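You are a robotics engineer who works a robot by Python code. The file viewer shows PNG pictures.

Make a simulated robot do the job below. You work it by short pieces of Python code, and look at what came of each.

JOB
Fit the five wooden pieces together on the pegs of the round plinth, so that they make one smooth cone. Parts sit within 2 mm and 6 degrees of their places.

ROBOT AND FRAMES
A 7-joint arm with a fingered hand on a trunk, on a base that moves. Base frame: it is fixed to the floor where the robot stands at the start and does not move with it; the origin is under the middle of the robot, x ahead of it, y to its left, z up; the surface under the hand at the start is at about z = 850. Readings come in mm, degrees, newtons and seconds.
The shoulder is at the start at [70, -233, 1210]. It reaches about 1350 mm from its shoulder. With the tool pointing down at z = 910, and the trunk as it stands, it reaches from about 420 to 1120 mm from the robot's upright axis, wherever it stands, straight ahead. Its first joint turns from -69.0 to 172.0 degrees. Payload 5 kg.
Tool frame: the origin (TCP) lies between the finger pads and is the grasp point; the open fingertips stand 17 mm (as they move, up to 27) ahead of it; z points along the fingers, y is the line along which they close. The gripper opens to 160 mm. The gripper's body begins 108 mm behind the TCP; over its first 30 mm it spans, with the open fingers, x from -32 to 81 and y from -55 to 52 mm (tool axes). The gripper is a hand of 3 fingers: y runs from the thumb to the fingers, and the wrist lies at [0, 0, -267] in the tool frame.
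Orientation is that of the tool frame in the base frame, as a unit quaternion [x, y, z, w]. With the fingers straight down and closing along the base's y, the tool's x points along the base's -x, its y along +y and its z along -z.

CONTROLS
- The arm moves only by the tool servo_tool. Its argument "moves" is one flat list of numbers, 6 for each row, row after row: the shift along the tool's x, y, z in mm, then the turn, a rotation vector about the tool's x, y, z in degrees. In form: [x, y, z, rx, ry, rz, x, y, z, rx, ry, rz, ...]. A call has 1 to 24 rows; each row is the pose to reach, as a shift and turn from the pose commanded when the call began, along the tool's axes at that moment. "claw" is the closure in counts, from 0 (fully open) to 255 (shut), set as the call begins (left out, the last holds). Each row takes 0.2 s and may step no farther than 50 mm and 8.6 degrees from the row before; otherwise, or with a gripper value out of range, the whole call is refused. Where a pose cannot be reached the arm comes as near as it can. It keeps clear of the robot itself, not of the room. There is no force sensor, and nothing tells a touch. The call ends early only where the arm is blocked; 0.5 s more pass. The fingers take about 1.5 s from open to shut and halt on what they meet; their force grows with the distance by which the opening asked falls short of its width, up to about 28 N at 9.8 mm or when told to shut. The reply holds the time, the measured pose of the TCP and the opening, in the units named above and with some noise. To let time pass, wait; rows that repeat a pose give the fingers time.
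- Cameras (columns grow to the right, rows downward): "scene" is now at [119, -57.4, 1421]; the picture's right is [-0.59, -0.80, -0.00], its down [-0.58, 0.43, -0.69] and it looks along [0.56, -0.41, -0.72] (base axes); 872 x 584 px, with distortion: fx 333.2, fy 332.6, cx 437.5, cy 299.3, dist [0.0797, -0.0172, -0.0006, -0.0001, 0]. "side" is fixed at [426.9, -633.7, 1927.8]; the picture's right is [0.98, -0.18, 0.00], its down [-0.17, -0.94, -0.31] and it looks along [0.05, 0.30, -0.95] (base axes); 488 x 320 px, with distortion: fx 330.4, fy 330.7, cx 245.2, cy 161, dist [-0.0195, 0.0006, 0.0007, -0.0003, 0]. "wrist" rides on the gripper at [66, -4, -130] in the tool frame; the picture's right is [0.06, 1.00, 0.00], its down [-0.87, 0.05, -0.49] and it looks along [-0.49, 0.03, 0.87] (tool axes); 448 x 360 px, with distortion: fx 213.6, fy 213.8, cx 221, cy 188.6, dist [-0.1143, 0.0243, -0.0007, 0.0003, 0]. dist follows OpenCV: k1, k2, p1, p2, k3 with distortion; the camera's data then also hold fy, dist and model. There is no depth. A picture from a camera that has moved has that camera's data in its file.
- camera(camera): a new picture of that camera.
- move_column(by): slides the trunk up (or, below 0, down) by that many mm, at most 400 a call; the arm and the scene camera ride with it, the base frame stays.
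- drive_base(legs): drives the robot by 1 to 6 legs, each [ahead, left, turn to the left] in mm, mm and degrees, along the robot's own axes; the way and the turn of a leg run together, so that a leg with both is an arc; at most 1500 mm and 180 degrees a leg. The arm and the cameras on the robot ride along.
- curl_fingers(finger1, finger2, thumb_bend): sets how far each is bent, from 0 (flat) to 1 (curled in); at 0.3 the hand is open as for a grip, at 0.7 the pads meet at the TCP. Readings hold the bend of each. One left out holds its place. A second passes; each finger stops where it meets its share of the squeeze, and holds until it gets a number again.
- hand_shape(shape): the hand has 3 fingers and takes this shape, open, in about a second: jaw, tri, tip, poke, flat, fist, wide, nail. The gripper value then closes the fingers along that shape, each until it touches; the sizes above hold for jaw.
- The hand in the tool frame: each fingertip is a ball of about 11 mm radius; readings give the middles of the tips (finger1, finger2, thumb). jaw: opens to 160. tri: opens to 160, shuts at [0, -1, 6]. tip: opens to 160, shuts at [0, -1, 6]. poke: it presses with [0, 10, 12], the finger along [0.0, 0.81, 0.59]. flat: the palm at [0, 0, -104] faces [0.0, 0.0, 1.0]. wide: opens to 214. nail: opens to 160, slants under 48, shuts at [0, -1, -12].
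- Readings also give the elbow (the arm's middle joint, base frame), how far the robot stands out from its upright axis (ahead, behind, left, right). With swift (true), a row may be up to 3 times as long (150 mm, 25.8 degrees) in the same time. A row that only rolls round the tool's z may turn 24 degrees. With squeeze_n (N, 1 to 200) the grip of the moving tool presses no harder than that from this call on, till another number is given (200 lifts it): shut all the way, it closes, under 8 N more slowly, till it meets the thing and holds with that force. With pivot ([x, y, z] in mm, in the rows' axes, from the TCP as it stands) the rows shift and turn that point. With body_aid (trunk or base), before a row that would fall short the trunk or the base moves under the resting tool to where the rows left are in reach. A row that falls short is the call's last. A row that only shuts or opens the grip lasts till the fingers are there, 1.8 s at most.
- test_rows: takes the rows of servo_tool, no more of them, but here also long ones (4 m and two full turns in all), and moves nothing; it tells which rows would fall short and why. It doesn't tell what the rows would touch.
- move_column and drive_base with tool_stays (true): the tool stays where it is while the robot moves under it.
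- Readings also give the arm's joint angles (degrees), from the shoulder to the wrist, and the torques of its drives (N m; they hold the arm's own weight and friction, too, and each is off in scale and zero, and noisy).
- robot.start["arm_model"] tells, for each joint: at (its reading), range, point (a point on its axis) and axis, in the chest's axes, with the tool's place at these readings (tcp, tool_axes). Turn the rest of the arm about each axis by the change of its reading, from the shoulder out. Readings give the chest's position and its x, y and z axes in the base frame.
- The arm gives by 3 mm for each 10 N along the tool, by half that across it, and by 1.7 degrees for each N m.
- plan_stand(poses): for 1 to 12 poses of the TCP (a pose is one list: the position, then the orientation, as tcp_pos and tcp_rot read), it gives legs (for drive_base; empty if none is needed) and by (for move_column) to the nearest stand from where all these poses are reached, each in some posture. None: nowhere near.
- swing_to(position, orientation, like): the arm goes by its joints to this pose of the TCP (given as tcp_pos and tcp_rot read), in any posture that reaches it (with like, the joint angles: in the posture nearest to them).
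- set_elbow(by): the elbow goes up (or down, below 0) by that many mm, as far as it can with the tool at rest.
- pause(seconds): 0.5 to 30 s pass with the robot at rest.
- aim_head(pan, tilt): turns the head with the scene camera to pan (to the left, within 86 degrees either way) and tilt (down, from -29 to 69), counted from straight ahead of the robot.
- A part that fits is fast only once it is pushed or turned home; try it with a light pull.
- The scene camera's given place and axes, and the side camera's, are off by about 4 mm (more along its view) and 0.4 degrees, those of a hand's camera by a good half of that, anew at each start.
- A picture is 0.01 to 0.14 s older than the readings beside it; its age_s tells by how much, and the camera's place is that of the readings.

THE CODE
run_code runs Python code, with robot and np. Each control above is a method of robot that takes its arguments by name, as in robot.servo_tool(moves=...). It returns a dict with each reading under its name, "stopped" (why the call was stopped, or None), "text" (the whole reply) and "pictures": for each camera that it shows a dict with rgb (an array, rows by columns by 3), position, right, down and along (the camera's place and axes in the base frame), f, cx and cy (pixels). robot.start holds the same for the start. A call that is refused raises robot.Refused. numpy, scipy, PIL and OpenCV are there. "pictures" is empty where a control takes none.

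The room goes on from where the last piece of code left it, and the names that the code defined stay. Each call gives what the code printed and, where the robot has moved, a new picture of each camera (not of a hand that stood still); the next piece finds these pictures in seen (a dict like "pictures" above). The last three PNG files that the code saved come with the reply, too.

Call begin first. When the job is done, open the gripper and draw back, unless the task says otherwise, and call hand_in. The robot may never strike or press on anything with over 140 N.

Request:
begin()

```text
The code runs in /workdir/runs/start0.
t: 0.0
tcp_pos: [559.3, -782.4, 1089.9]
tcp_rot: [-0.001, 1.0, 0.0, 0.0]
grip_width: 160.0
shape: jaw
bend: [0.3, 0.3, 0.3]
fingertips: [[14.7, 90.6, 6.6], [-15.5, 89.9, 7.5], [0.0, -91.5, 4.5]]
joint angles: [-3.8, 120.4, -2.5, 95.1, -80.1, 29.3, 8.1]
joint torques: [31.31, 45.64, 19.09, -6.73, 0.06, 0.01, -0.26]
elbow: [123.5, -718.1, 1491.8]
trunk travel left (down, up): [-600.0, 340.0]
robot x, y, heading: [-4.8, -0.6, -0.1]
stands out: [607.0, 280.0, 280.0, 888.0]
chest position: [2.8, -6.6, 1208.6]
chest axes: [[1.0, 0.0, -0.0024], [0.0, 1.0, 0.0063], [0.0024, -0.0063, 1.0]]
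head pan, tilt: [-36.4, 45.7]
at 0 s; pictures: scene, wrist, side
```

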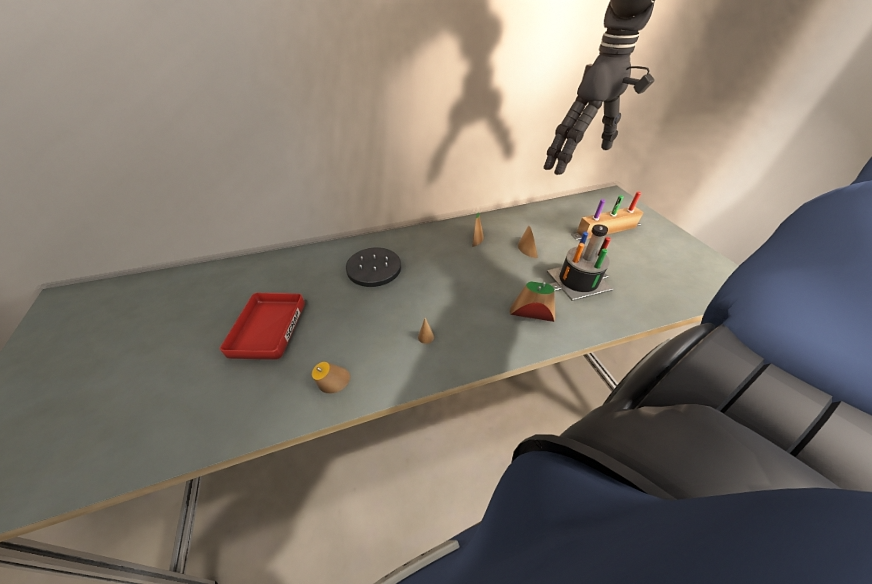

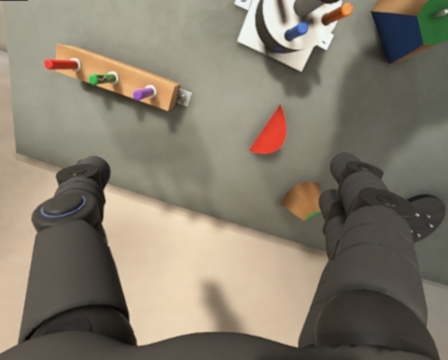

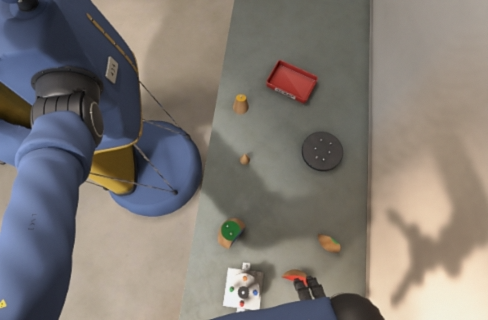

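```python
import cv2, json
from PIL import Image
print(robot.start.keys())
print(robot.start['arm_model'])
for k,v in robot.start['pictures'].items():
    print(k,{a:(b if a!='rgb' else b.shape) for a,b in v.items()})
def crop(p,x0,y0,x1,y1,s,name):
    im=Image.fromarray(p['rgb'][y0:y1,x0:x1]); im=im.resize((int((x1-x0)*s),int((y1-y0)*s)),Image.BICUBIC); im.save(name)
P=robot.start['pictures']
crop(P['scene'],290,180,660,410,3.5,'a.png')
crop(P['side'],200,50,380,320,4,'b.png')
crop(P['wrist'],0,0,448,360,2.5,'c.png')
```

```text
dict_keys(['stopped', 'text', 't', 'tcp_pos', 'tcp_rot', 'grip_width', 'shape', 'bend', 'fingertips', 'joint angles', 'joint torques', 'elbow', 'trunk travel left (down, up)', 'robot x, y, heading', 'stands out', 'chest position', 'chest axes', 'head pan, tilt', 'pictures', 'arm_model'])
{'at': [-3.78, 120.45, -2.53, 95.12, -80.11, 29.31, 8.09], 'range': [[-66.0, 170.0], [-23.0, 147.0], [-147.0, 147.0], [2.0, 144.0], [-84.0, 84.0], [-115.0, 115.0], [-172.0, 172.0]], 'point': [[67.1, -137.6, 1.6], [67.1, -225.5, 2.1], [72.5, -370.2, 88.3], [122.7, -708.7, 285.4], [546.2, -718.3, 242.1], [553.0, -764.9, 160.5], [553.2, -765.5, 105.5]], 'axis': [[0.0, -1.0, 0.0063], [-0.998, 0.0004, 0.0636], [0.0322, -0.8589, 0.5112], [0.0988, 0.5117, 0.8535], [0.1209, -0.8575, 0.5001], [0.99, 0.1408, 0.0022], [0.0039, -0.0118, -0.9999]], 'slides': [False, False, False, False, False, False, False], 'tcp': [554.1, -768.0, -106.2], 'tool_axes': [[-1.0, -0.0001, -0.0039], [-0.0001, 0.9999, -0.0118], [0.0039, -0.0118, -0.9999]]}
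scene {'position': array([ 119. ,  -57.4, 1421. ]), 'right': array([-0.5935, -0.8048, -0.0037]), 'down': array([-0.5776,  0.4291, -0.6944]), 'along': array([ 0.5604, -0.41  , -0.7196]), 'f': 333.2, 'cx': 437.5, 'cy': 299.3, 'fy': 332.6, 'dist': array([ 0.0797, -0.0172, -0.0006, -0.0001,  0.    ]), 'model': 'radial', 'age_s': 0.132, 'rgb': (584, 872, 3)}
wrist {'position': array([ 492.5, -785.9, 1219.2]), 'right': array([-6.39e-02,  9.98e-01,  5.00e-04]), 'down': array([0.8697, 0.0554, 0.4906]), 'along': array([ 0.4896,  0.0318, -0.8714]), 'f': 213.6, 'cx': 221.0, 'cy': 188.6, 'fy': 213.8, 'dist': array([-0.1143,  0.0243, -0.0007,  0.0003,  0.    ]), 'model': 'radial', 'age_s': 0.103, 'rgb': (360, 448, 3)}
side {'position': array([ 426.9, -633.7, 1927.8]), 'right': array([ 0.9846, -0.1751,  0.    ]), 'down': array([-0.1667, -0.9376, -0.3052]), 'along': array([ 0.0534,  0.3004, -0.9523]), 'f': 330.4, 'cx': 245.2, 'cy': 161.0, 'fy': 330.7, 'dist': array([-0.0195,  0.0006,  0.0007, -0.0003,  0.    ]), 'model': 'radial', 'age_s': 0.122, 'rgb': (320, 488, 3)}
at 0 s; pictures: a.png, b.png, c.png
```

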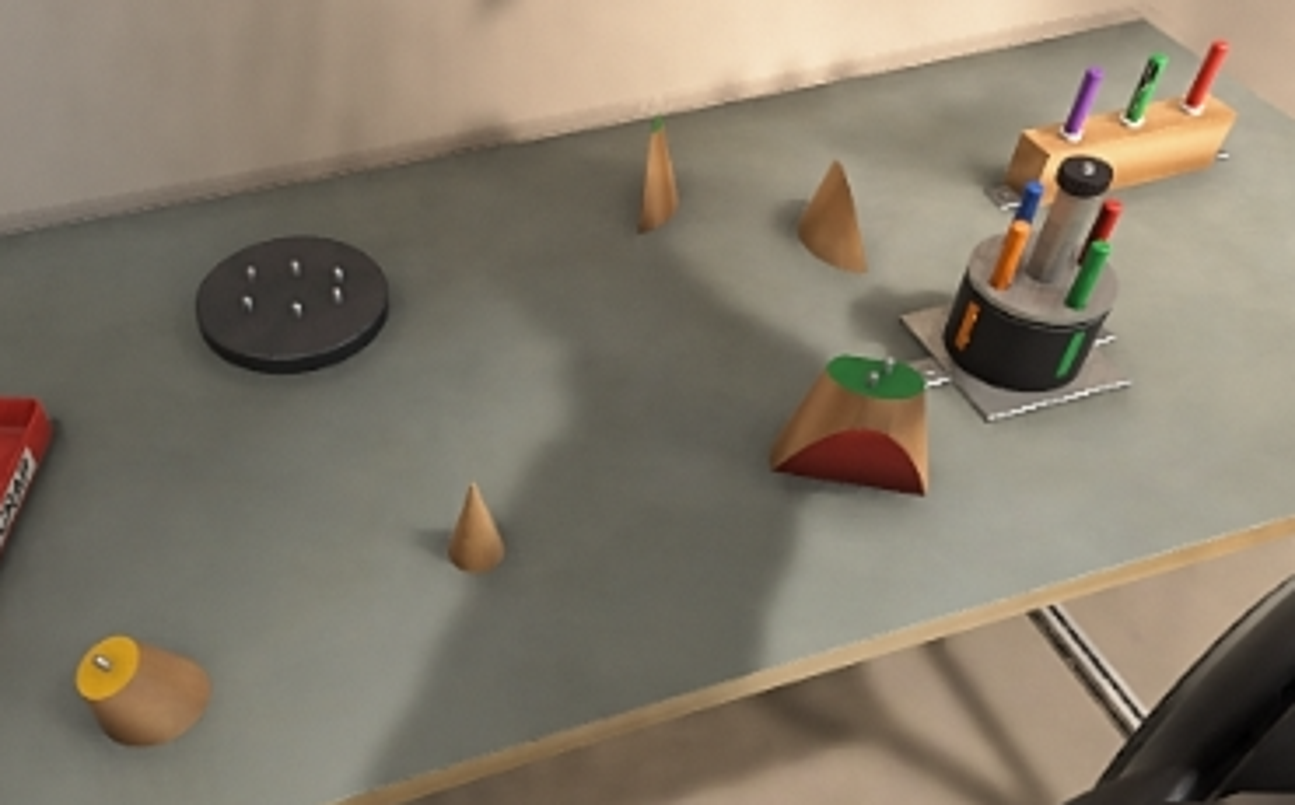

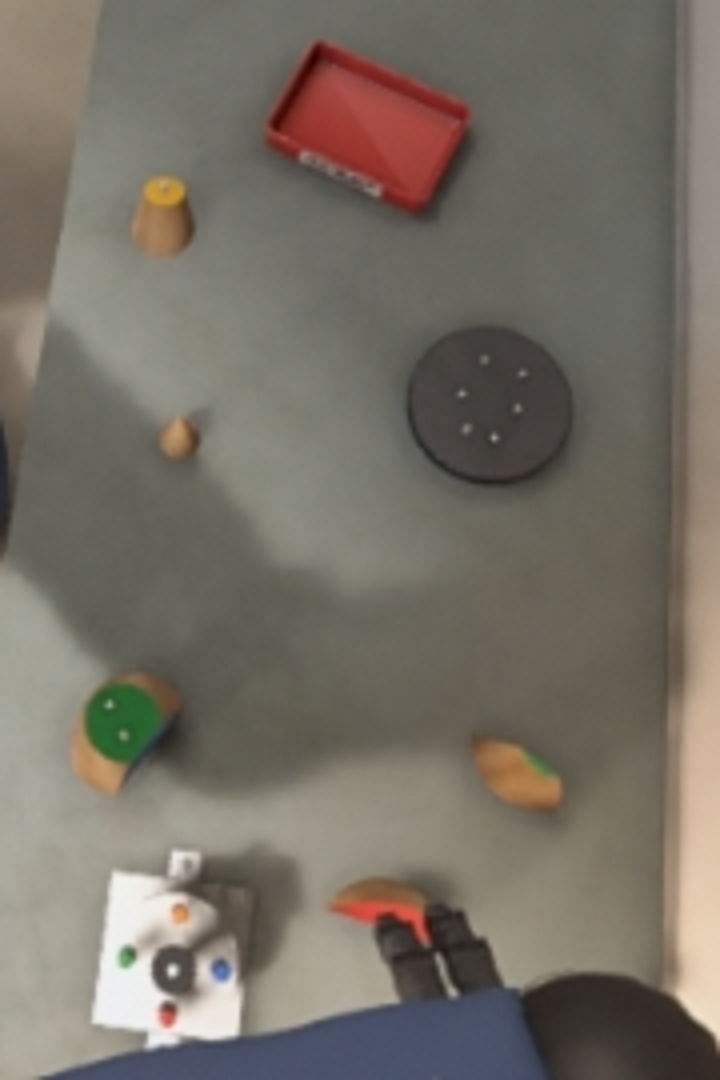

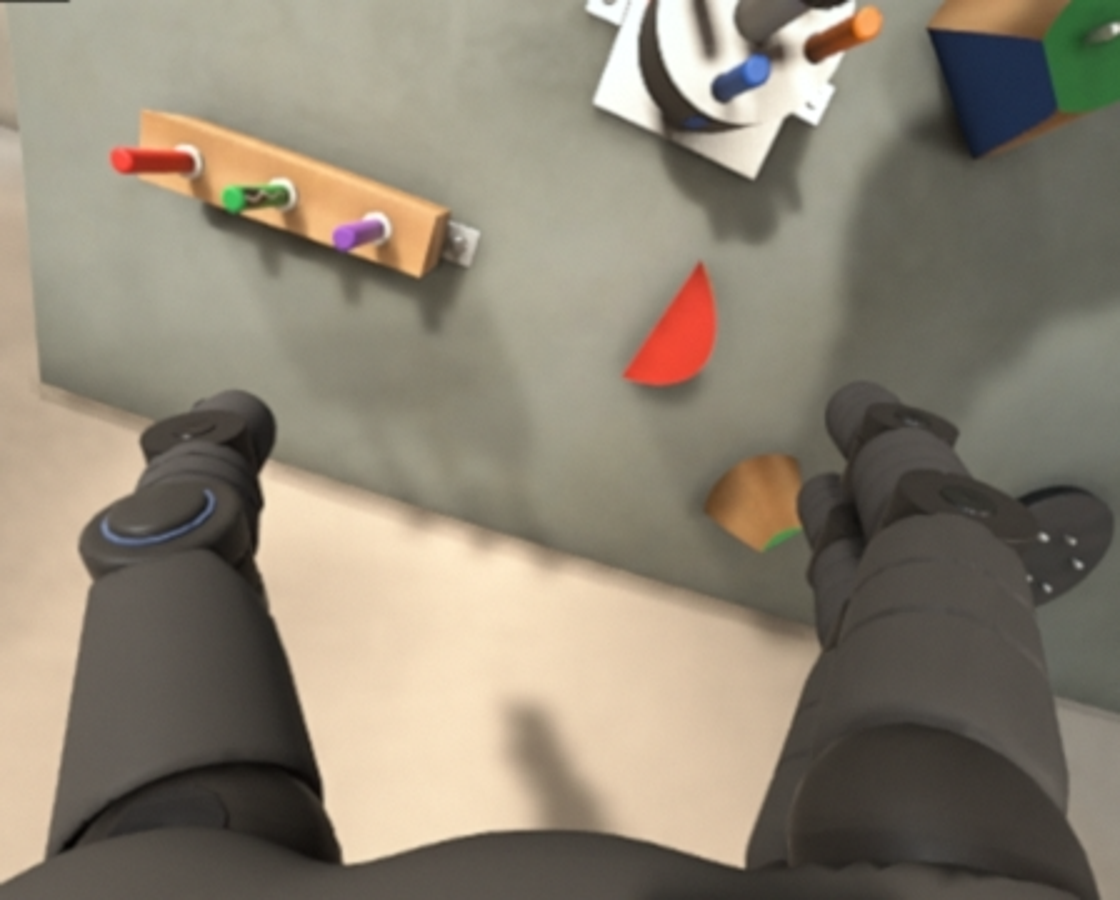

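```python
from scipy.spatial.transform import Rotation as Rot
from scipy.optimize import least_squares
import pickle, time
np.set_printoptions(precision=2,suppress=True,linewidth=160)
def camR(p):
    R=np.array([p['right'],p['down'],p['along']]).T
    u,s,vt=np.linalg.svd(R); return u@vt
def Kof(p): return np.array([[p['f'],0,p['cx']],[0,p['fy'],p['cy']],[0,0,1.]])
def proj(p,X):
    X=np.atleast_2d(X).astype(float); Xc=(X-p['position'])@camR(p)
    x=Xc[:,0]/Xc[:,2]; y=Xc[:,1]/Xc[:,2]; k1,k2,p1,p2,k3=p['dist']; r2=x*x+y*y
    d=1+k1*r2+k2*r2*r2+k3*r2**3
    xd=x*d+2*p1*x*y+p2*(r2+2*x*x); yd=y*d+p1*(r2+2*y*y)+2*p2*x*y
    return np.c_[p['f']*xd+p['cx'],p['fy']*yd+p['cy']]
def ray(p,uv):
    uv=np.atleast_2d(uv).astype(float)
    n=cv2.undistortPointsIter(uv.reshape(-1,1,2),Kof(p),np.array(p['dist']),None,None,(cv2.TERM_CRITERIA_COUNT|cv2.TERM_CRITERIA_EPS,50,1e-9)).reshape(-1,2)
    d=np.c_[n,np.ones(len(n))]@camR(p).T
    return d/np.linalg.norm(d,axis=1)[:,None]
def onz(p,uv,z):
    d=ray(p,uv); t=(z-p['position'][2])/d[:,2]; return p['position']+d*t[:,None]
def tri(obs):
    A=np.zeros((3,3));b=np.zeros(3)
    for p,uv in obs:
        d=ray(p,uv)[0]; M=np.eye(3)-np.outer(d,d); A+=M; b+=M@p['position']
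    X=np.linalg.solve(A,b); return X,[ (proj(p,X)[0]-np.array(uv)).round(1) for p,uv in obs]
sc=lambda x,y:(290+(x+.5)/3.5-.5,180+(y+.5)/3.5-.5)
sd=lambda x,y:(200+(x+.5)/4-.5,50+(y+.5)/4-.5)
wr=lambda x,y:((x+.5)/2.5-.5,(y+.5)/2.5-.5)
print('plinth',tri([(P['scene'],sc(293,297)),(P['side'],sd(491,402))]))
print('tip apex',tri([(P['scene'],sc(473,483)),(P['side'],sd(180,414))]))
print('yellow',tri([(P['scene'],sc(107,667)),(P['side'],sd(165,191))]))
print('green',tri([(P['scene'],sc(876,377)),(P['side'],sd(123,722))]))
print('red corner',tri([(P['scene'],sc(866,272)),(P['side'],sd(331,906)),(P['wrist'],wr(701,261))]))
print('blue top',tri([(P['scene'],sc(657,123)),(P['side'],sd(541,765)),(P['wrist'],wr(783,538))]))
print('red',onz(P['wrist'],[wr(701,261),wr(624,377)],850))
print('plinth',onz(P['side'],[sd(409,402),sd(573,402)],865))
print('table',onz(P['side'],[sd(100,0),sd(10,550),sd(675,0),sd(665,950)],850))
print('carousel',tri([(P['scene'],sc(1086,170)),(P['side'],sd(173,970))]))
```

```text
plinth (array([ 748.33, -311.1 ,  870.79]), [array([-1.5, -0.6]), array([-0.6,  1. ])])
tip apex (array([ 484.62, -291.  ,  921.08]), [array([-1. , -0.4]), array([-0.4,  0.5])])
yellow (array([509.09, -79.99, 900.69]), [array([-1.2, -0.3]), array([-0.3,  0.5])])
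green (array([ 400.08, -525.03,  934.91]), [array([-1. , -0.3]), array([-0.5,  0.4])])
red corner (array([ 532.17, -684.43,  852.66]), [array([-1.7, -0.3]), array([-0.6,  1.4]), array([ 0.8, -0.6])])
blue top (array([ 698.44, -612.03,  927.11]), [array([-1.3, -0.2]), array([-0.5,  1.4]), array([ 0.7, -0. ])])
red [[ 533.47 -684.93  850.  ]
 [ 617.7  -726.33  850.  ]]
plinth [[ 683.99 -293.89  865.  ]
 [ 822.34 -318.4   865.  ]]
table [[ 488.19  163.43  850.  ]
 [ 329.61 -358.63  850.  ]
 [1035.22   67.81  850.  ]
 [ 780.79 -757.78  850.  ]]
carousel (array([ 408.19, -695.53, 1004.67]), [array([-1. , -0.2]), array([-0.6,  0.5])])
at 0 s; pictures: none, as the robot has not moved
```

```python
class S: pass
st=S(); st.last=robot.start; st.pics=[]
def Rof(r): return Rot.from_quat(r['tcp_rot']).as_matrix()
st.cp=np.array(robot.start['tcp_pos'],float); st.cR=Rof(robot.start)
def Rdown(yaw,tilt=0,roll=0):
    # yaw 0: tool x=-X, y=+Y ; tilt about tool y ; roll about tool x
    return Rot.from_euler('z',yaw,degrees=True).as_matrix()@np.diag([-1.,1,-1])@Rot.from_euler('y',tilt,degrees=True).as_matrix()@Rot.from_euler('x',roll,degrees=True).as_matrix()
def rows_to(p,R,step=40,astep=7,p0=None,R0=None):
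    p0=st.cp if p0 is None else p0; R0=st.cR if R0 is None else R0
    d=R0.T@(np.array(p,float)-p0); rv=Rot.from_matrix(R0.T@R).as_rotvec(degrees=True)
    n=int(max(1,np.ceil(np.linalg.norm(d)/step),np.ceil(np.linalg.norm(rv)/astep)))
    return d,rv,n
def show(r):
    print('t',r['t'],'pos',r['tcp_pos'],'err',(np.array(r['tcp_pos'])-st.cp).round(1),'rerr',Rot.from_matrix(Rof(r)@st.cR.T).as_rotvec(degrees=True).round(2),'w',r['grip_width'],'J',r['joint angles'],'stopped',r['stopped'])
def go(p=None,R=None,step=40,astep=7,claw=None,v=True,hold=0,**kw):
    p=st.cp.copy() if p is None else np.array(p,float); R=st.cR.copy() if R is None else R
    while True:
        d,rv,n=rows_to(p,R,step,astep); m=min(n,24-hold)
        rows=[np.r_[d,rv]*(i+1)/n for i in range(m)]; rows+= [rows[-1]]*hold
        a=dict(kw); 
        if claw is not None: a['claw']=claw
        r=robot.servo_tool(moves=[float(x) for x in np.ravel(rows)],**a); st.last=r
        st.cp=st.cp+st.cR@rows[-1][:3]; st.cR=st.cR@Rot.from_rotvec(rows[-1][3:],degrees=True).as_matrix()
        if r['stopped']:
            print('STOPPED',r['text']); st.cp=np.array(r['tcp_pos'],float); st.cR=Rof(r); raise RuntimeError('stopped')
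        if m==n: break
    if v: show(r)
    return r
def test(p,R):
    d,rv,n=rows_to(p,R); n=min(n,24)
    r=robot.test_rows(moves=[float(x) for x in np.ravel([np.r_[d,rv]*(i+1)/n for i in range(n)])]); return r['text']
def snap(cam='wrist',tag=''):
    r=robot.camera(camera=cam); p=r['pictures'][cam]; p['tag']=tag; p['cam']=cam
    p['rd']={k:v for k,v in r.items() if k not in('pictures','text')}; st.pics.append(p); p['id']=len(st.pics)-1; return p
def save(p,name,s=2.5,box=None):
    h,w=p['rgb'].shape[:2]; box=box or (0,0,w,h); crop(p,*box,s,name)
print(test([640,-640,1030],Rdown(0)))
r=go([640,-640,1030],Rdown(0))
print(r['text']); print(r['pictures'].keys())
p=snap(); print(p['rd']); save(p,'a.png')
```

```text
every row is in reach
fingertips at the last pose, as now bent (base frame): [[624.0, -549.0, 1025.0], [654.0, -549.0, 1025.0], [639.0, -731.0, 1027.0]]
t 2.3 pos [640.2, -637.6, 1032.0] err [0.2 2.4 2. ] rerr [0.11 0.   0.11] w 160.1 J [-19.4, 126.9, 7.9, 104.2, -65.8, 29.3, 29.7] stopped None
t: 2.3
tcp_pos: [640.2, -637.6, 1032.0]
tcp_rot: [-0.001, 1.0, 0.001, 0.0]
grip_width: 160.1
shape: jaw
bend: [0.3, 0.3, 0.3]
fingertips: [[15.2, 89.6, 5.6], [-14.7, 90.2, 5.7], [0.0, -91.5, 4.5]]
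joint angles: [-19.4, 126.9, 7.9, 104.2, -65.8, 29.3, 29.7]
joint torques: [42.17, 35.62, 17.65, -7.71, -0.11, 0.07, -0.29]
elbow: [218.0, -677.0, 1520.0]
joints allow a turn about the tool's z of: [140.0, -210.0]
trunk travel left (down, up): [-600.0, 340.0]
robot x, y, heading: [-4.8, -0.6, -0.1]
stands out: [698.0, 280.0, 280.0, 784.0]
chest position: [5.1, -7.4, 1209.9]
chest axes: [[1.0, 0.0001, -0.0029], [-0.0001, 1.0, 0.0057], [0.0029, -0.0057, 1.0]]
head pan, tilt: [-36.4, 45.7]
dict_keys([])
{'stopped': None, 'taken': ''}
at 2 s; pictures: scene, wrist, side, a.png
```

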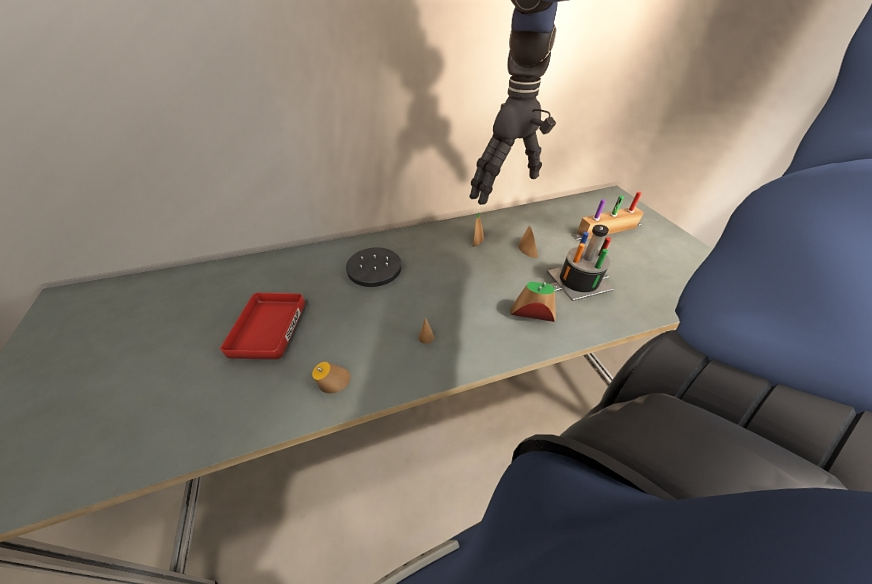

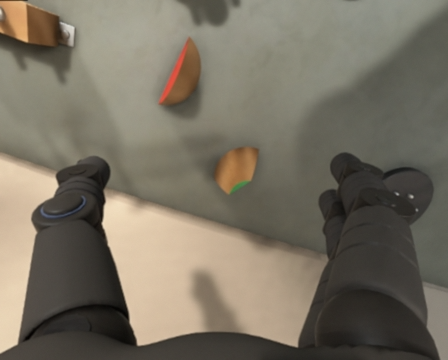

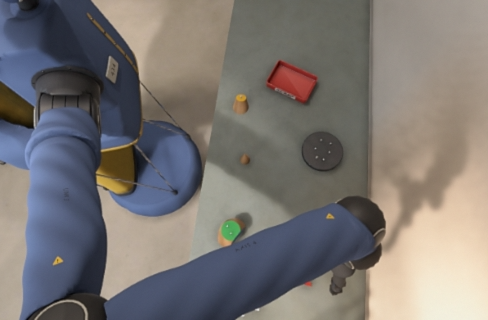

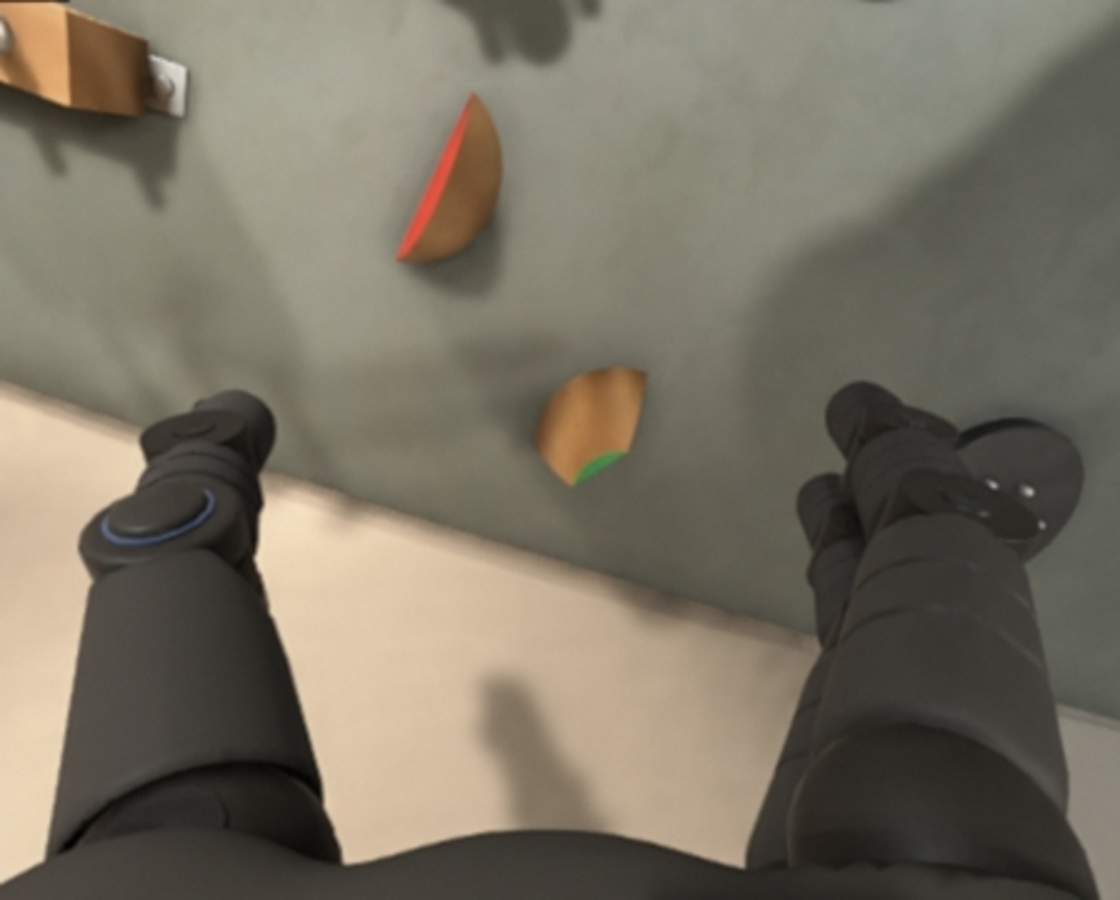

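```python
def montage(ps,name,s=2,box=None,cols=2):
    ims=[]
    for i,p in enumerate(ps):
        rgb=p['rgb'] if isinstance(p,dict) else p
        b=(box[i] if isinstance(box,list) else box) or (0,0,rgb.shape[1],rgb.shape[0])
        im=Image.fromarray(rgb).crop(b); ims.append(im.resize((int(im.width*s),int(im.height*s)),Image.BICUBIC))
    w=max(i.width for i in ims);h=max(i.height for i in ims); rows=(len(ims)+cols-1)//cols
    M=Image.new('RGB',(w*cols,h*rows))
    for i,im in enumerate(ims): M.paste(im,((i%cols)*w,(i//cols)*h))
    M.save(name)
go([745,-310,1030],Rdown(0))
go([755,-310,940],Rdown(0))
ps=[]
for yaw in [0,-50,50]:
    Rz=Rot.from_euler('z',yaw,degrees=True).as_matrix()
    go(np.array([750,-310,935])+Rz@np.array([-10,0,0]),Rdown(yaw)); robot.pause(seconds=0.5); ps.append(snap(tag='plinth'))
    print(ps[-1]['id'],ps[-1]['position'])
montage(ps,'a.png',2)
```

```text
t 4.7 pos [744.9, -308.3, 1032.3] err [-0.1  1.7  2.3] rerr [0.11 0.   0.11] w 160.1 J [-44.0, 142.1, 43.1, 106.9, -65.8, 28.7, 60.4] stopped None
t 5.9 pos [753.7, -305.6, 944.0] err [-1.3  4.4  4. ] rerr [0.11 0.   0.11] w 160.1 J [-50.7, 142.1, 41.9, 107.0, -61.0, 22.5, 62.0] stopped None
t 6.5 pos [739.4, -306.7, 938.4] err [-0.6  3.3  3.4] rerr [0.11 0.   0.11] w 160.1 J [-50.8, 140.9, 42.5, 109.2, -61.4, 21.0, 62.9] stopped None
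1 [ 673.7 -310.1 1067.3]
t 9.8 pos [743.7, -301.2, 936.5] err [0.1 1.1 1.5] rerr [ 0.26  0.01 -0.05] w 160.1 J [-54.0, 139.5, 47.2, 108.3, -65.1, 19.7, 112.1] stopped None
2 [ 698.5 -252.1 1065.2]
t 13.8 pos [742.0, -316.0, 935.2] err [-1.6  1.7  0.2] rerr [ 0.   0.  -0.2] w 160.1 J [-49.5, 141.5, 39.5, 108.9, -59.1, 21.6, 12.7] stopped None
3 [ 703.7 -369.9 1064.2]
at 14 s; pictures: scene, wrist, side, a.png
```

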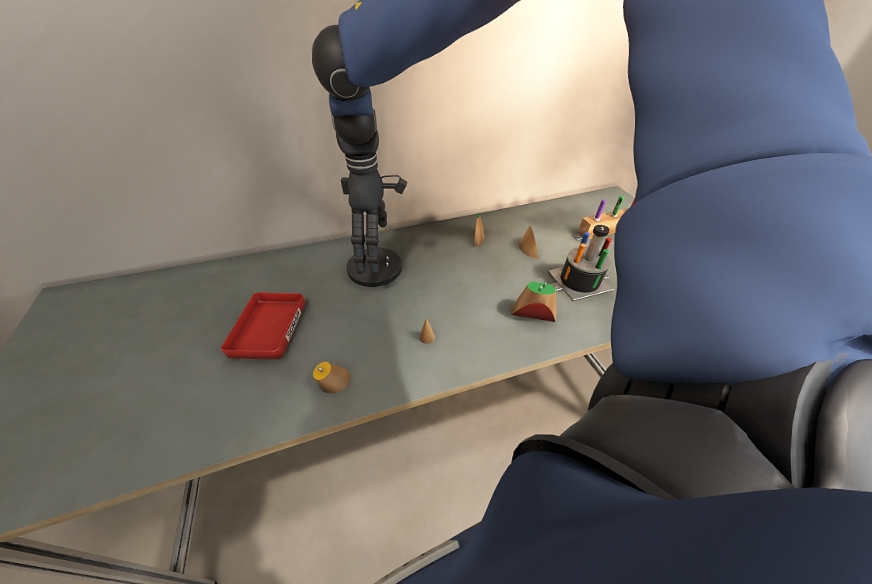

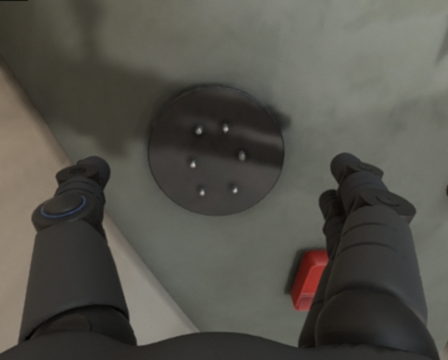

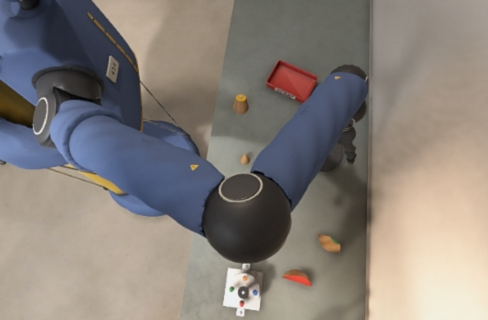

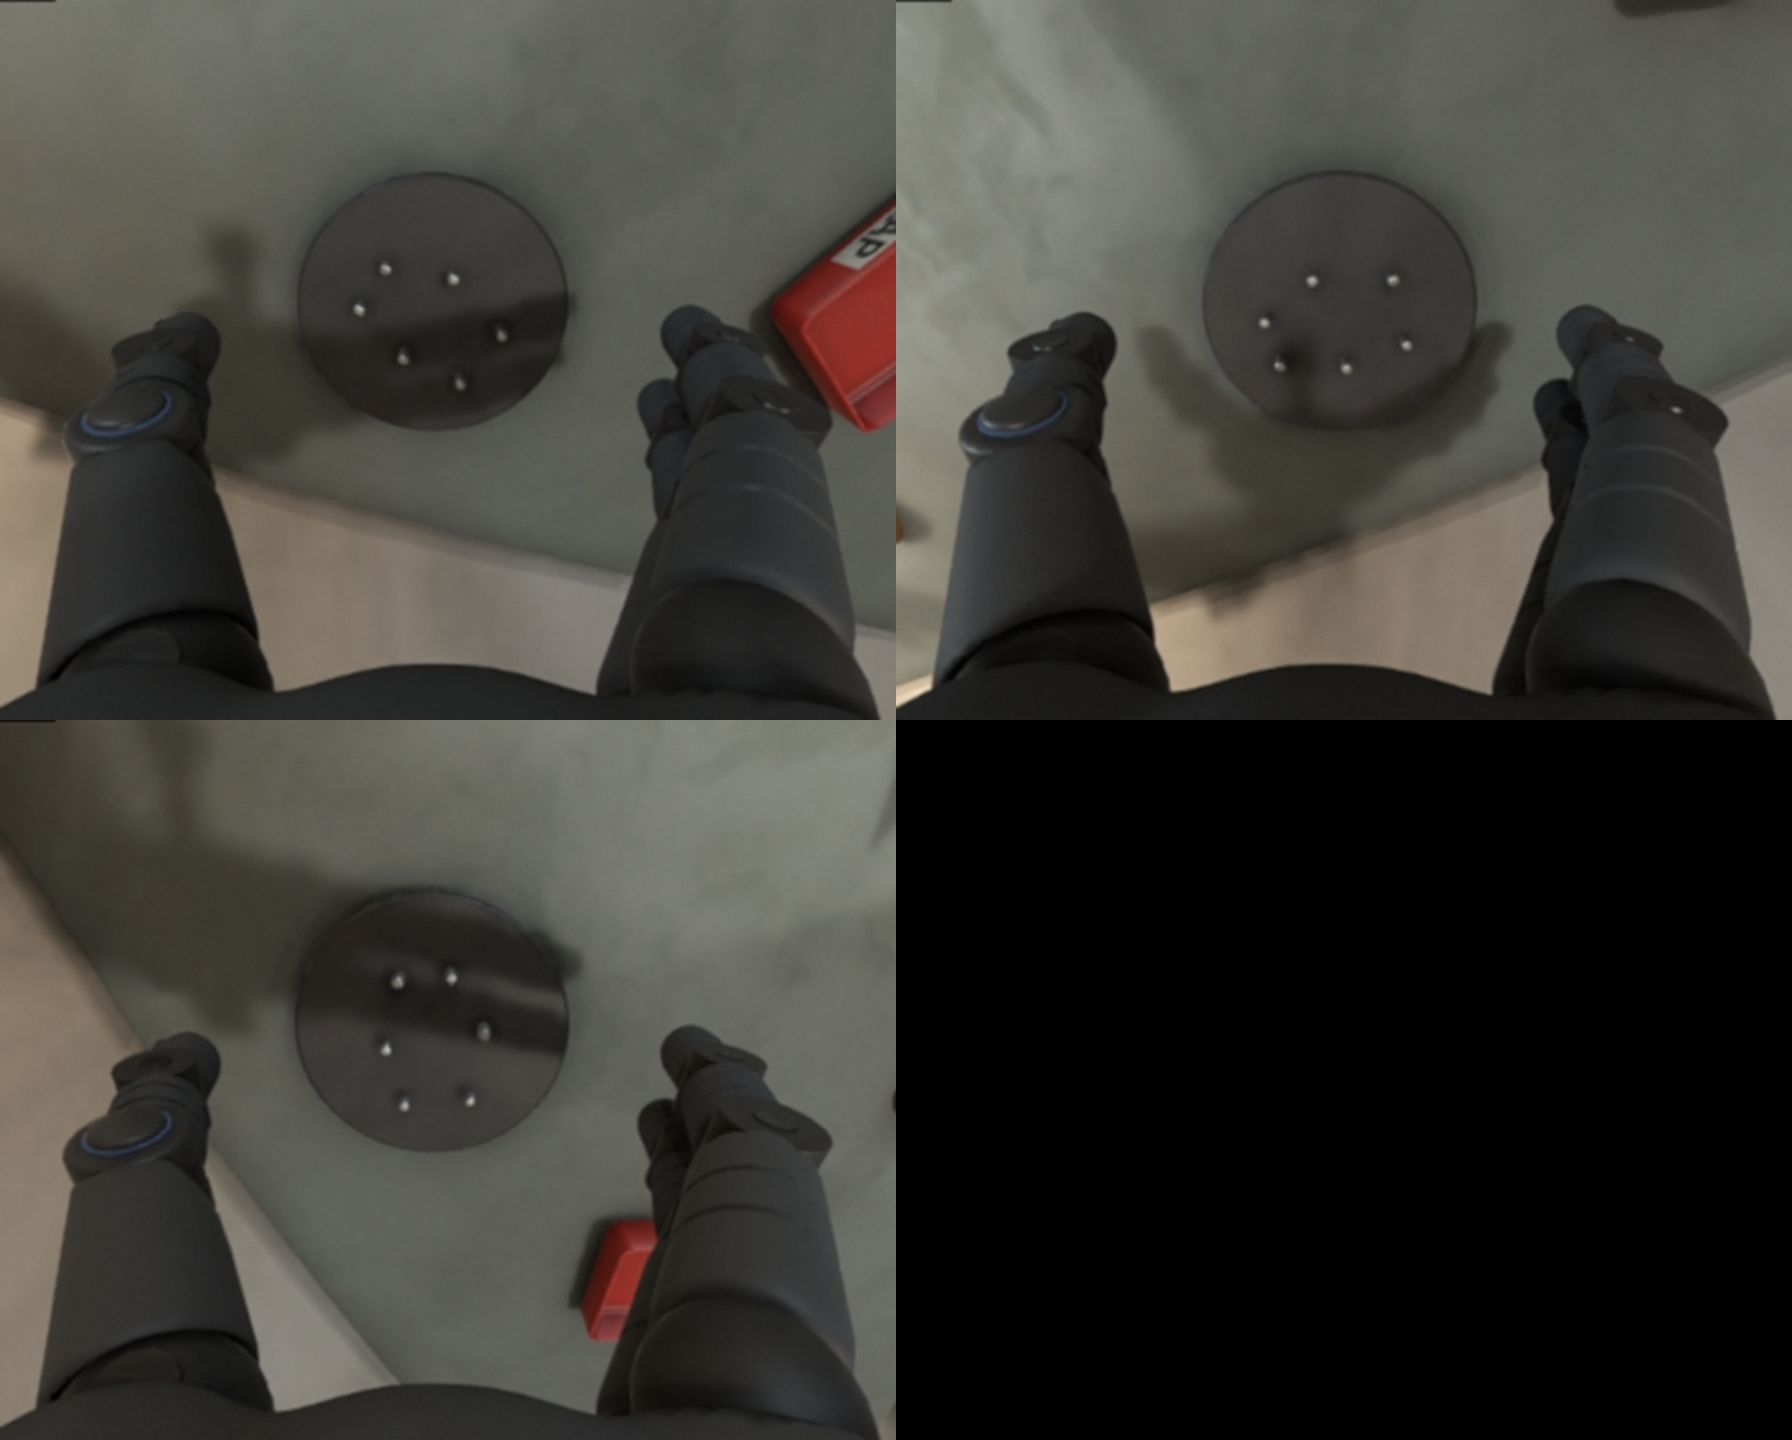

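```python
go([740,-310,970],Rdown(0))
for t in [20,-20]: print(t,Rdown(0,t)[:,2])
print(test([760,-310,930],Rdown(0,-35)))
```

```text
t 16.9 pos [739.0, -308.1, 972.0] err [-1.   1.9  2. ] rerr [ 0.23  0.11 -0.23] w 160.1 J [-49.8, 139.5, 45.6, 108.6, -65.4, 22.8, 61.7] stopped None
20 [-0.34  0.   -0.94]
-20 [ 0.34  0.   -0.94]
every row is in reach
fingertips at the last pose, as now bent (base frame): [[751.0, -219.0, 919.0], [776.0, -219.0, 936.0], [762.0, -401.0, 928.0]]
at 17 s; pictures: scene, wrist, side
```

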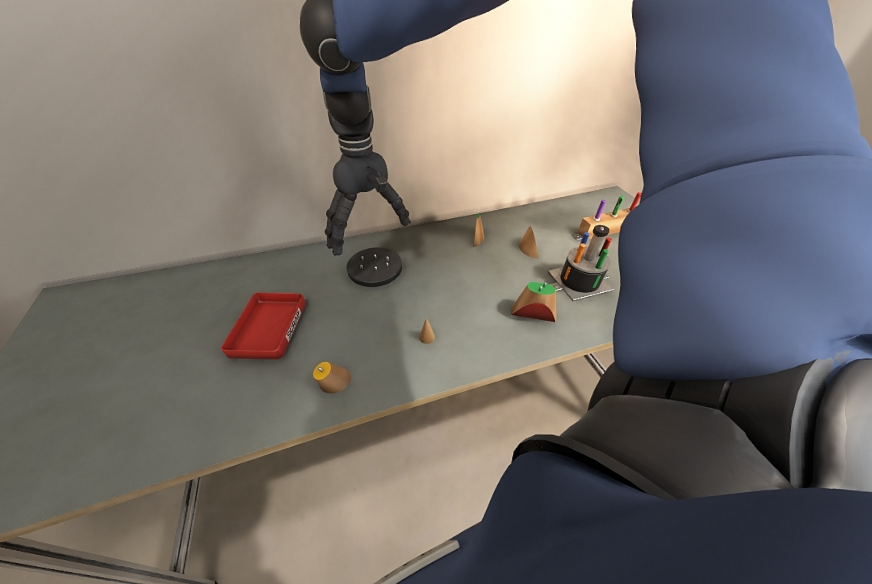

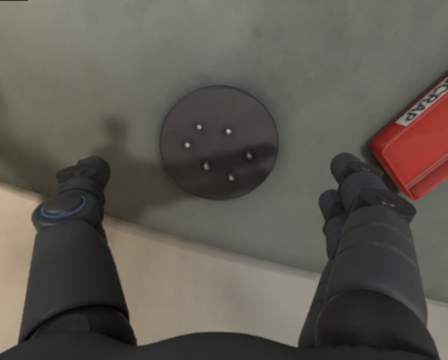

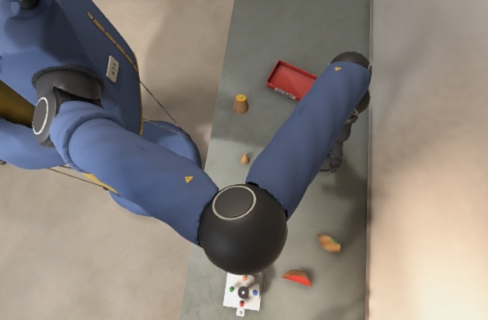

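```python
go([760,-313,950],Rdown(-17,-35))
go([790,-322,910],Rdown(-17,-40)); robot.pause(seconds=0.5); p1=snap(tag='plinth')
go([770,-300,915],Rdown(25,-35)); robot.pause(seconds=0.5); p2=snap(tag='plinth')
go([760,-330,915],Rdown(-50,-30)); robot.pause(seconds=0.5); p3=snap(tag='plinth')
montage([p1,p2,p3],'a.png',4,box=(110,60,330,260))
```

```text
t 18.5 pos [759.7, -311.8, 952.7] err [-0.3  1.2  2.7] rerr [ 0.36  0.09 -0.15] w 160.1 J [-50.4, 137.8, 44.1, 126.8, -62.2, -22.1, 93.9] stopped None
t 19.4 pos [789.1, -320.7, 912.8] err [-0.9  1.3  2.8] rerr [ 0.02  0.16 -0.13] w 160.1 J [-55.4, 138.6, 42.6, 124.7, -59.5, -31.5, 92.7] stopped None
t 21.6 pos [769.1, -298.0, 918.5] err [-0.9  2.   3.5] rerr [-0.07  0.04  0.17] w 160.1 J [-50.1, 124.0, 37.8, 123.4, -35.5, -11.9, 33.3] stopped None
t 24.8 pos [759.5, -327.8, 917.4] err [-0.5  2.2  2.4] rerr [ 0.18  0.09 -0.31] w 160.1 J [-56.5, 147.2, 46.4, 117.6, -75.2, -9.8, 127.8] stopped None
at 25 s; pictures: scene, wrist, side, a.png
```

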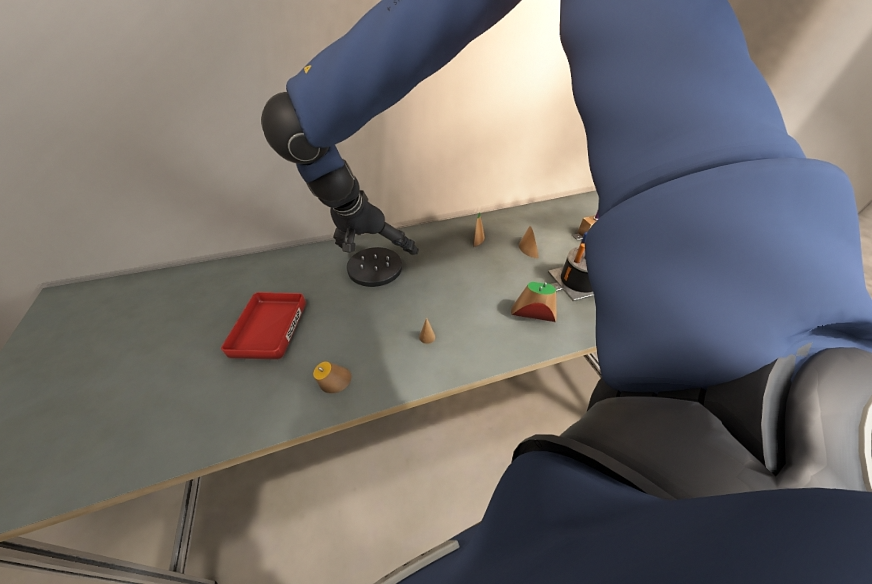

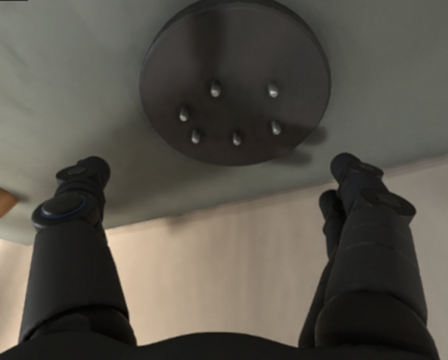

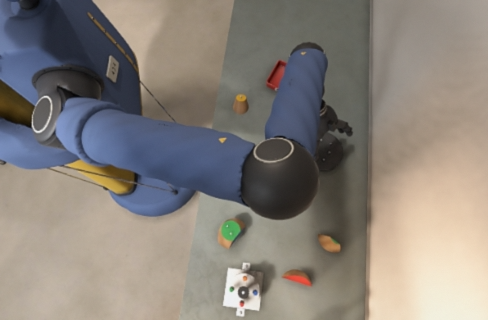

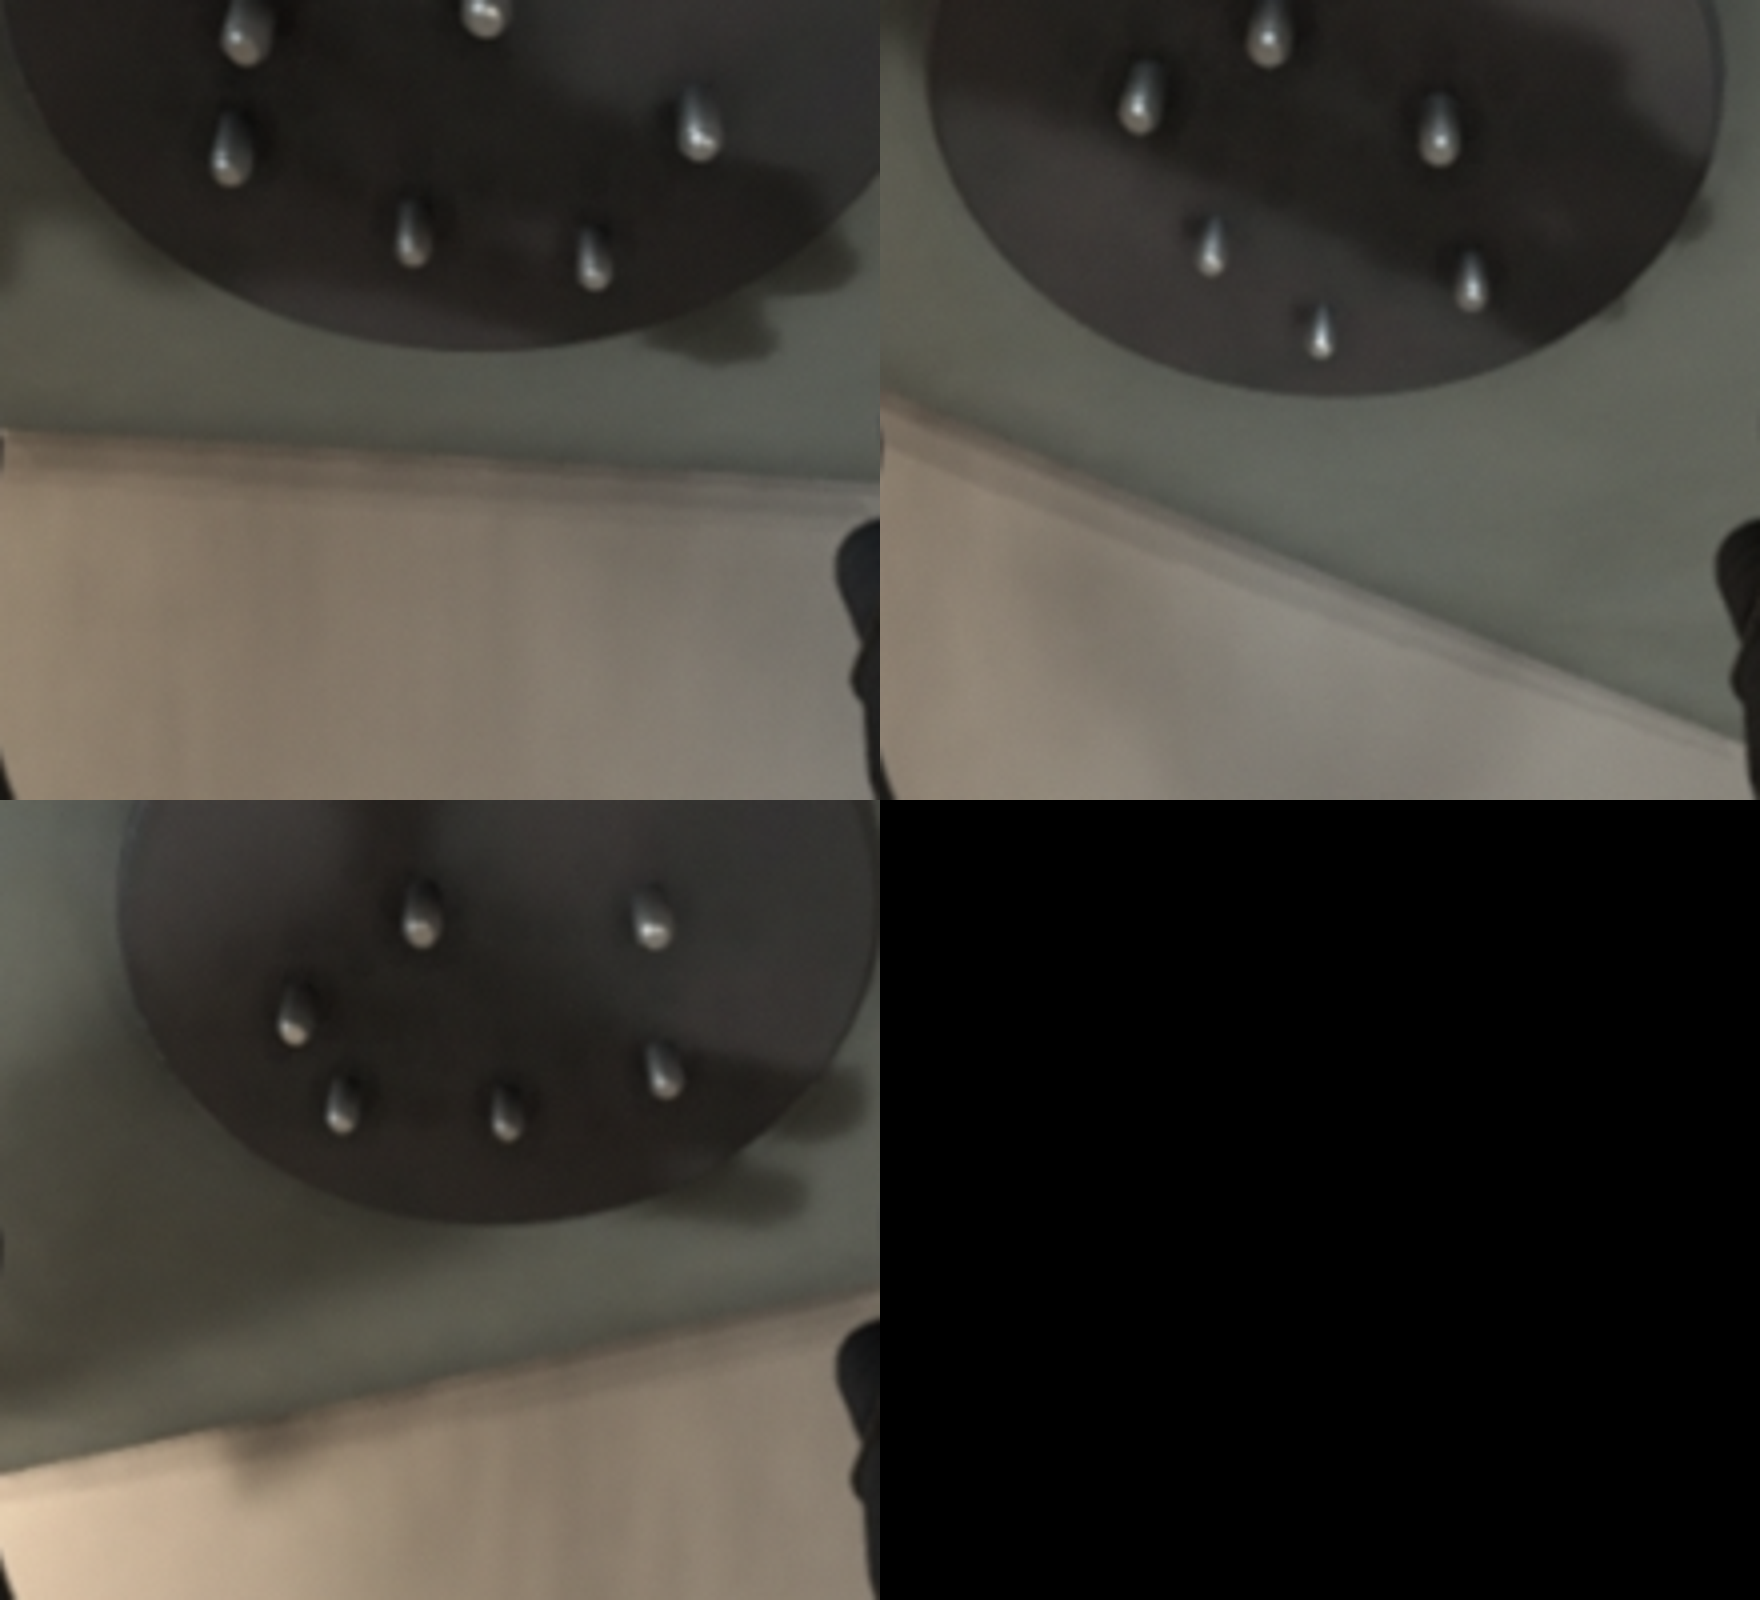

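```python
go([730,-310,1020],Rdown(0))
def q(R): return list(Rot.from_matrix(R).as_quat())
for p_ in [[485,-291,950],[505,-100,950],[400,-525,980]]:
    for y in [0,60,-60]:
        print(p_,y,test(p_,Rdown(y)).split('\n')[0][:300])
```

```text
t 27.5 pos [729.7, -308.4, 1021.7] err [-0.3  1.6  1.7] rerr [ 0.11  0.   -0.11] w 160.1 J [-48.0, 137.9, 50.3, 109.0, -71.7, 24.9, 60.5] stopped None
[485, -291, 950] 0 every row is in reach
[485, -291, 950] 60 every row is in reach
[485, -291, 950] -60 every row is in reach
[505, -100, 950] 0 every row is in reach
[505, -100, 950] 60 every row is in reach
[505, -100, 950] -60 every row is in reach
[400, -525, 980] 0 every row is in reach
[400, -525, 980] 60 every row is in reach
[400, -525, 980] -60 every row is in reach
at 27 s; pictures: scene, wrist, side
```

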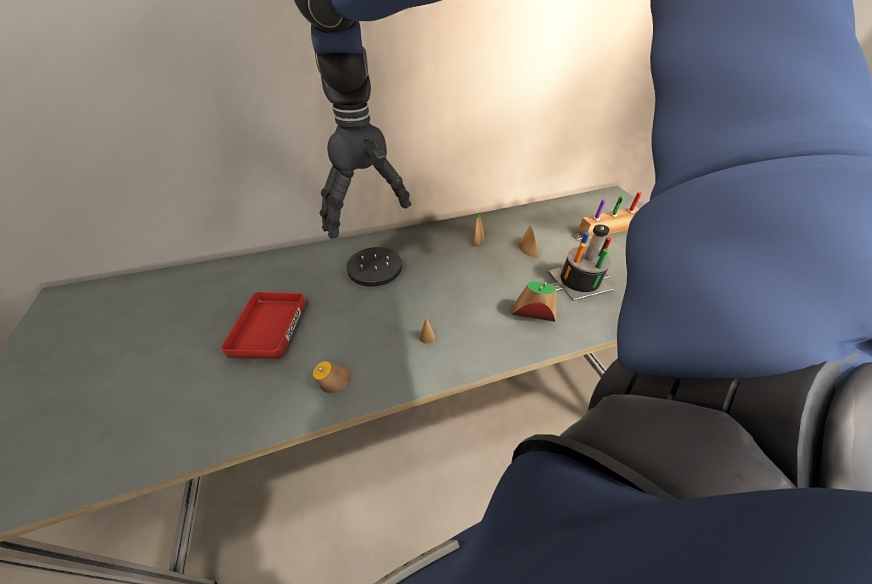

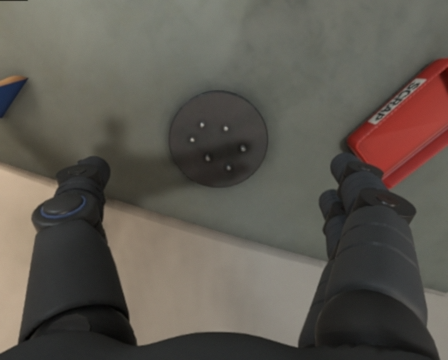

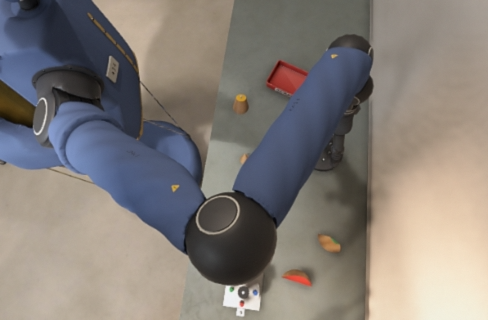

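```python
def view(p,R,tag):
    go(p,R); robot.pause(seconds=0.5); return snap(tag=tag)
def fw(yaw): return np.array([np.cos(np.radians(yaw)),np.sin(np.radians(yaw)),0])
go([490,-291,1020],Rdown(0))
pt=[]
for yaw in [0,70,150]:
    pt.append(view(np.array([485,-291,945])+fw(yaw)*-15,Rdown(yaw),'tip'))
go([490,-200,990],Rdown(150))
pm=[]
for yaw in [150,70,0,-60]:
    pm.append(view(np.array([505,-100,945])+fw(yaw)*-15,Rdown(yaw),'mid'))
montage(pt,'a.png',3,box=(110,60,330,260))
montage(pm,'b.png',3,box=(110,60,330,260))
```

```text
t 29.4 pos [489.2, -287.4, 1024.5] err [-0.8  3.6  4.5] rerr [ 0.11 -0.46 -0.11] w 160.1 J [-35.0, 127.7, 50.1, 141.7, -70.0, 23.8, 82.4] stopped None
t 30.8 pos [474.8, -289.9, 961.6] err [ 4.8  1.1 16.6] rerr [-0.23  0.34 -0.11] w 160.1 J [-23.6, 146.9, 18.3, 144.1, -39.0, 15.7, 83.7] stopped None
t 33.7 pos [486.1, -303.8, 962.3] err [ 6.2  1.3 17.3] rerr [0.22 0.29 0.21] w 160.1 J [-29.0, 135.3, 28.9, 142.7, -53.6, 16.2, 10.7] stopped None
t 37.2 pos [501.9, -297.7, 963.2] err [ 3.9  0.8 18.2] rerr [ 0.17  0.19 -0.27] w 160.1 J [-32.2, 134.5, 33.0, 140.8, -56.2, 16.4, -69.2] stopped None
t 38.8 pos [495.3, -200.1, 1005.7] err [ 5.3 -0.1 15.7] rerr [-0.08  0.14 -0.38] w 160.1 J [-40.0, 139.4, 53.5, 141.4, -61.7, 22.1, -55.4] stopped None
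t 39.9 pos [521.9, -106.9, 960.7] err [ 3.9  0.6 15.7] rerr [ 0.06  0.22 -0.38] w 160.1 J [-56.9, 147.2, 67.7, 136.5, -67.9, 16.5, -48.3] stopped None
t 43.3 pos [505.1, -113.3, 962.4] err [ 5.2  0.8 17.4] rerr [ 0.31  0.36 -0.36] w 160.1 J [-56.4, 146.3, 67.4, 138.8, -67.3, 16.1, 33.1] stopped None
t 46.3 pos [494.3, -98.4, 961.9] err [ 4.3  1.6 16.9] rerr [ 0.34  0.11 -0.23] w 160.1 J [-60.0, 147.0, 72.8, 139.4, -70.7, 16.0, 105.6] stopped None
t 49.2 pos [502.2, -87.0, 962.4] err [ 4.7  0.  17.4] rerr [ 0.33  0.34 -0.26] w 160.1 J [-66.3, 147.0, 80.2, 137.9, -77.2, 15.7, 165.3] stopped None
at 50 s; pictures: scene, wrist, side, a.png, b.png
```

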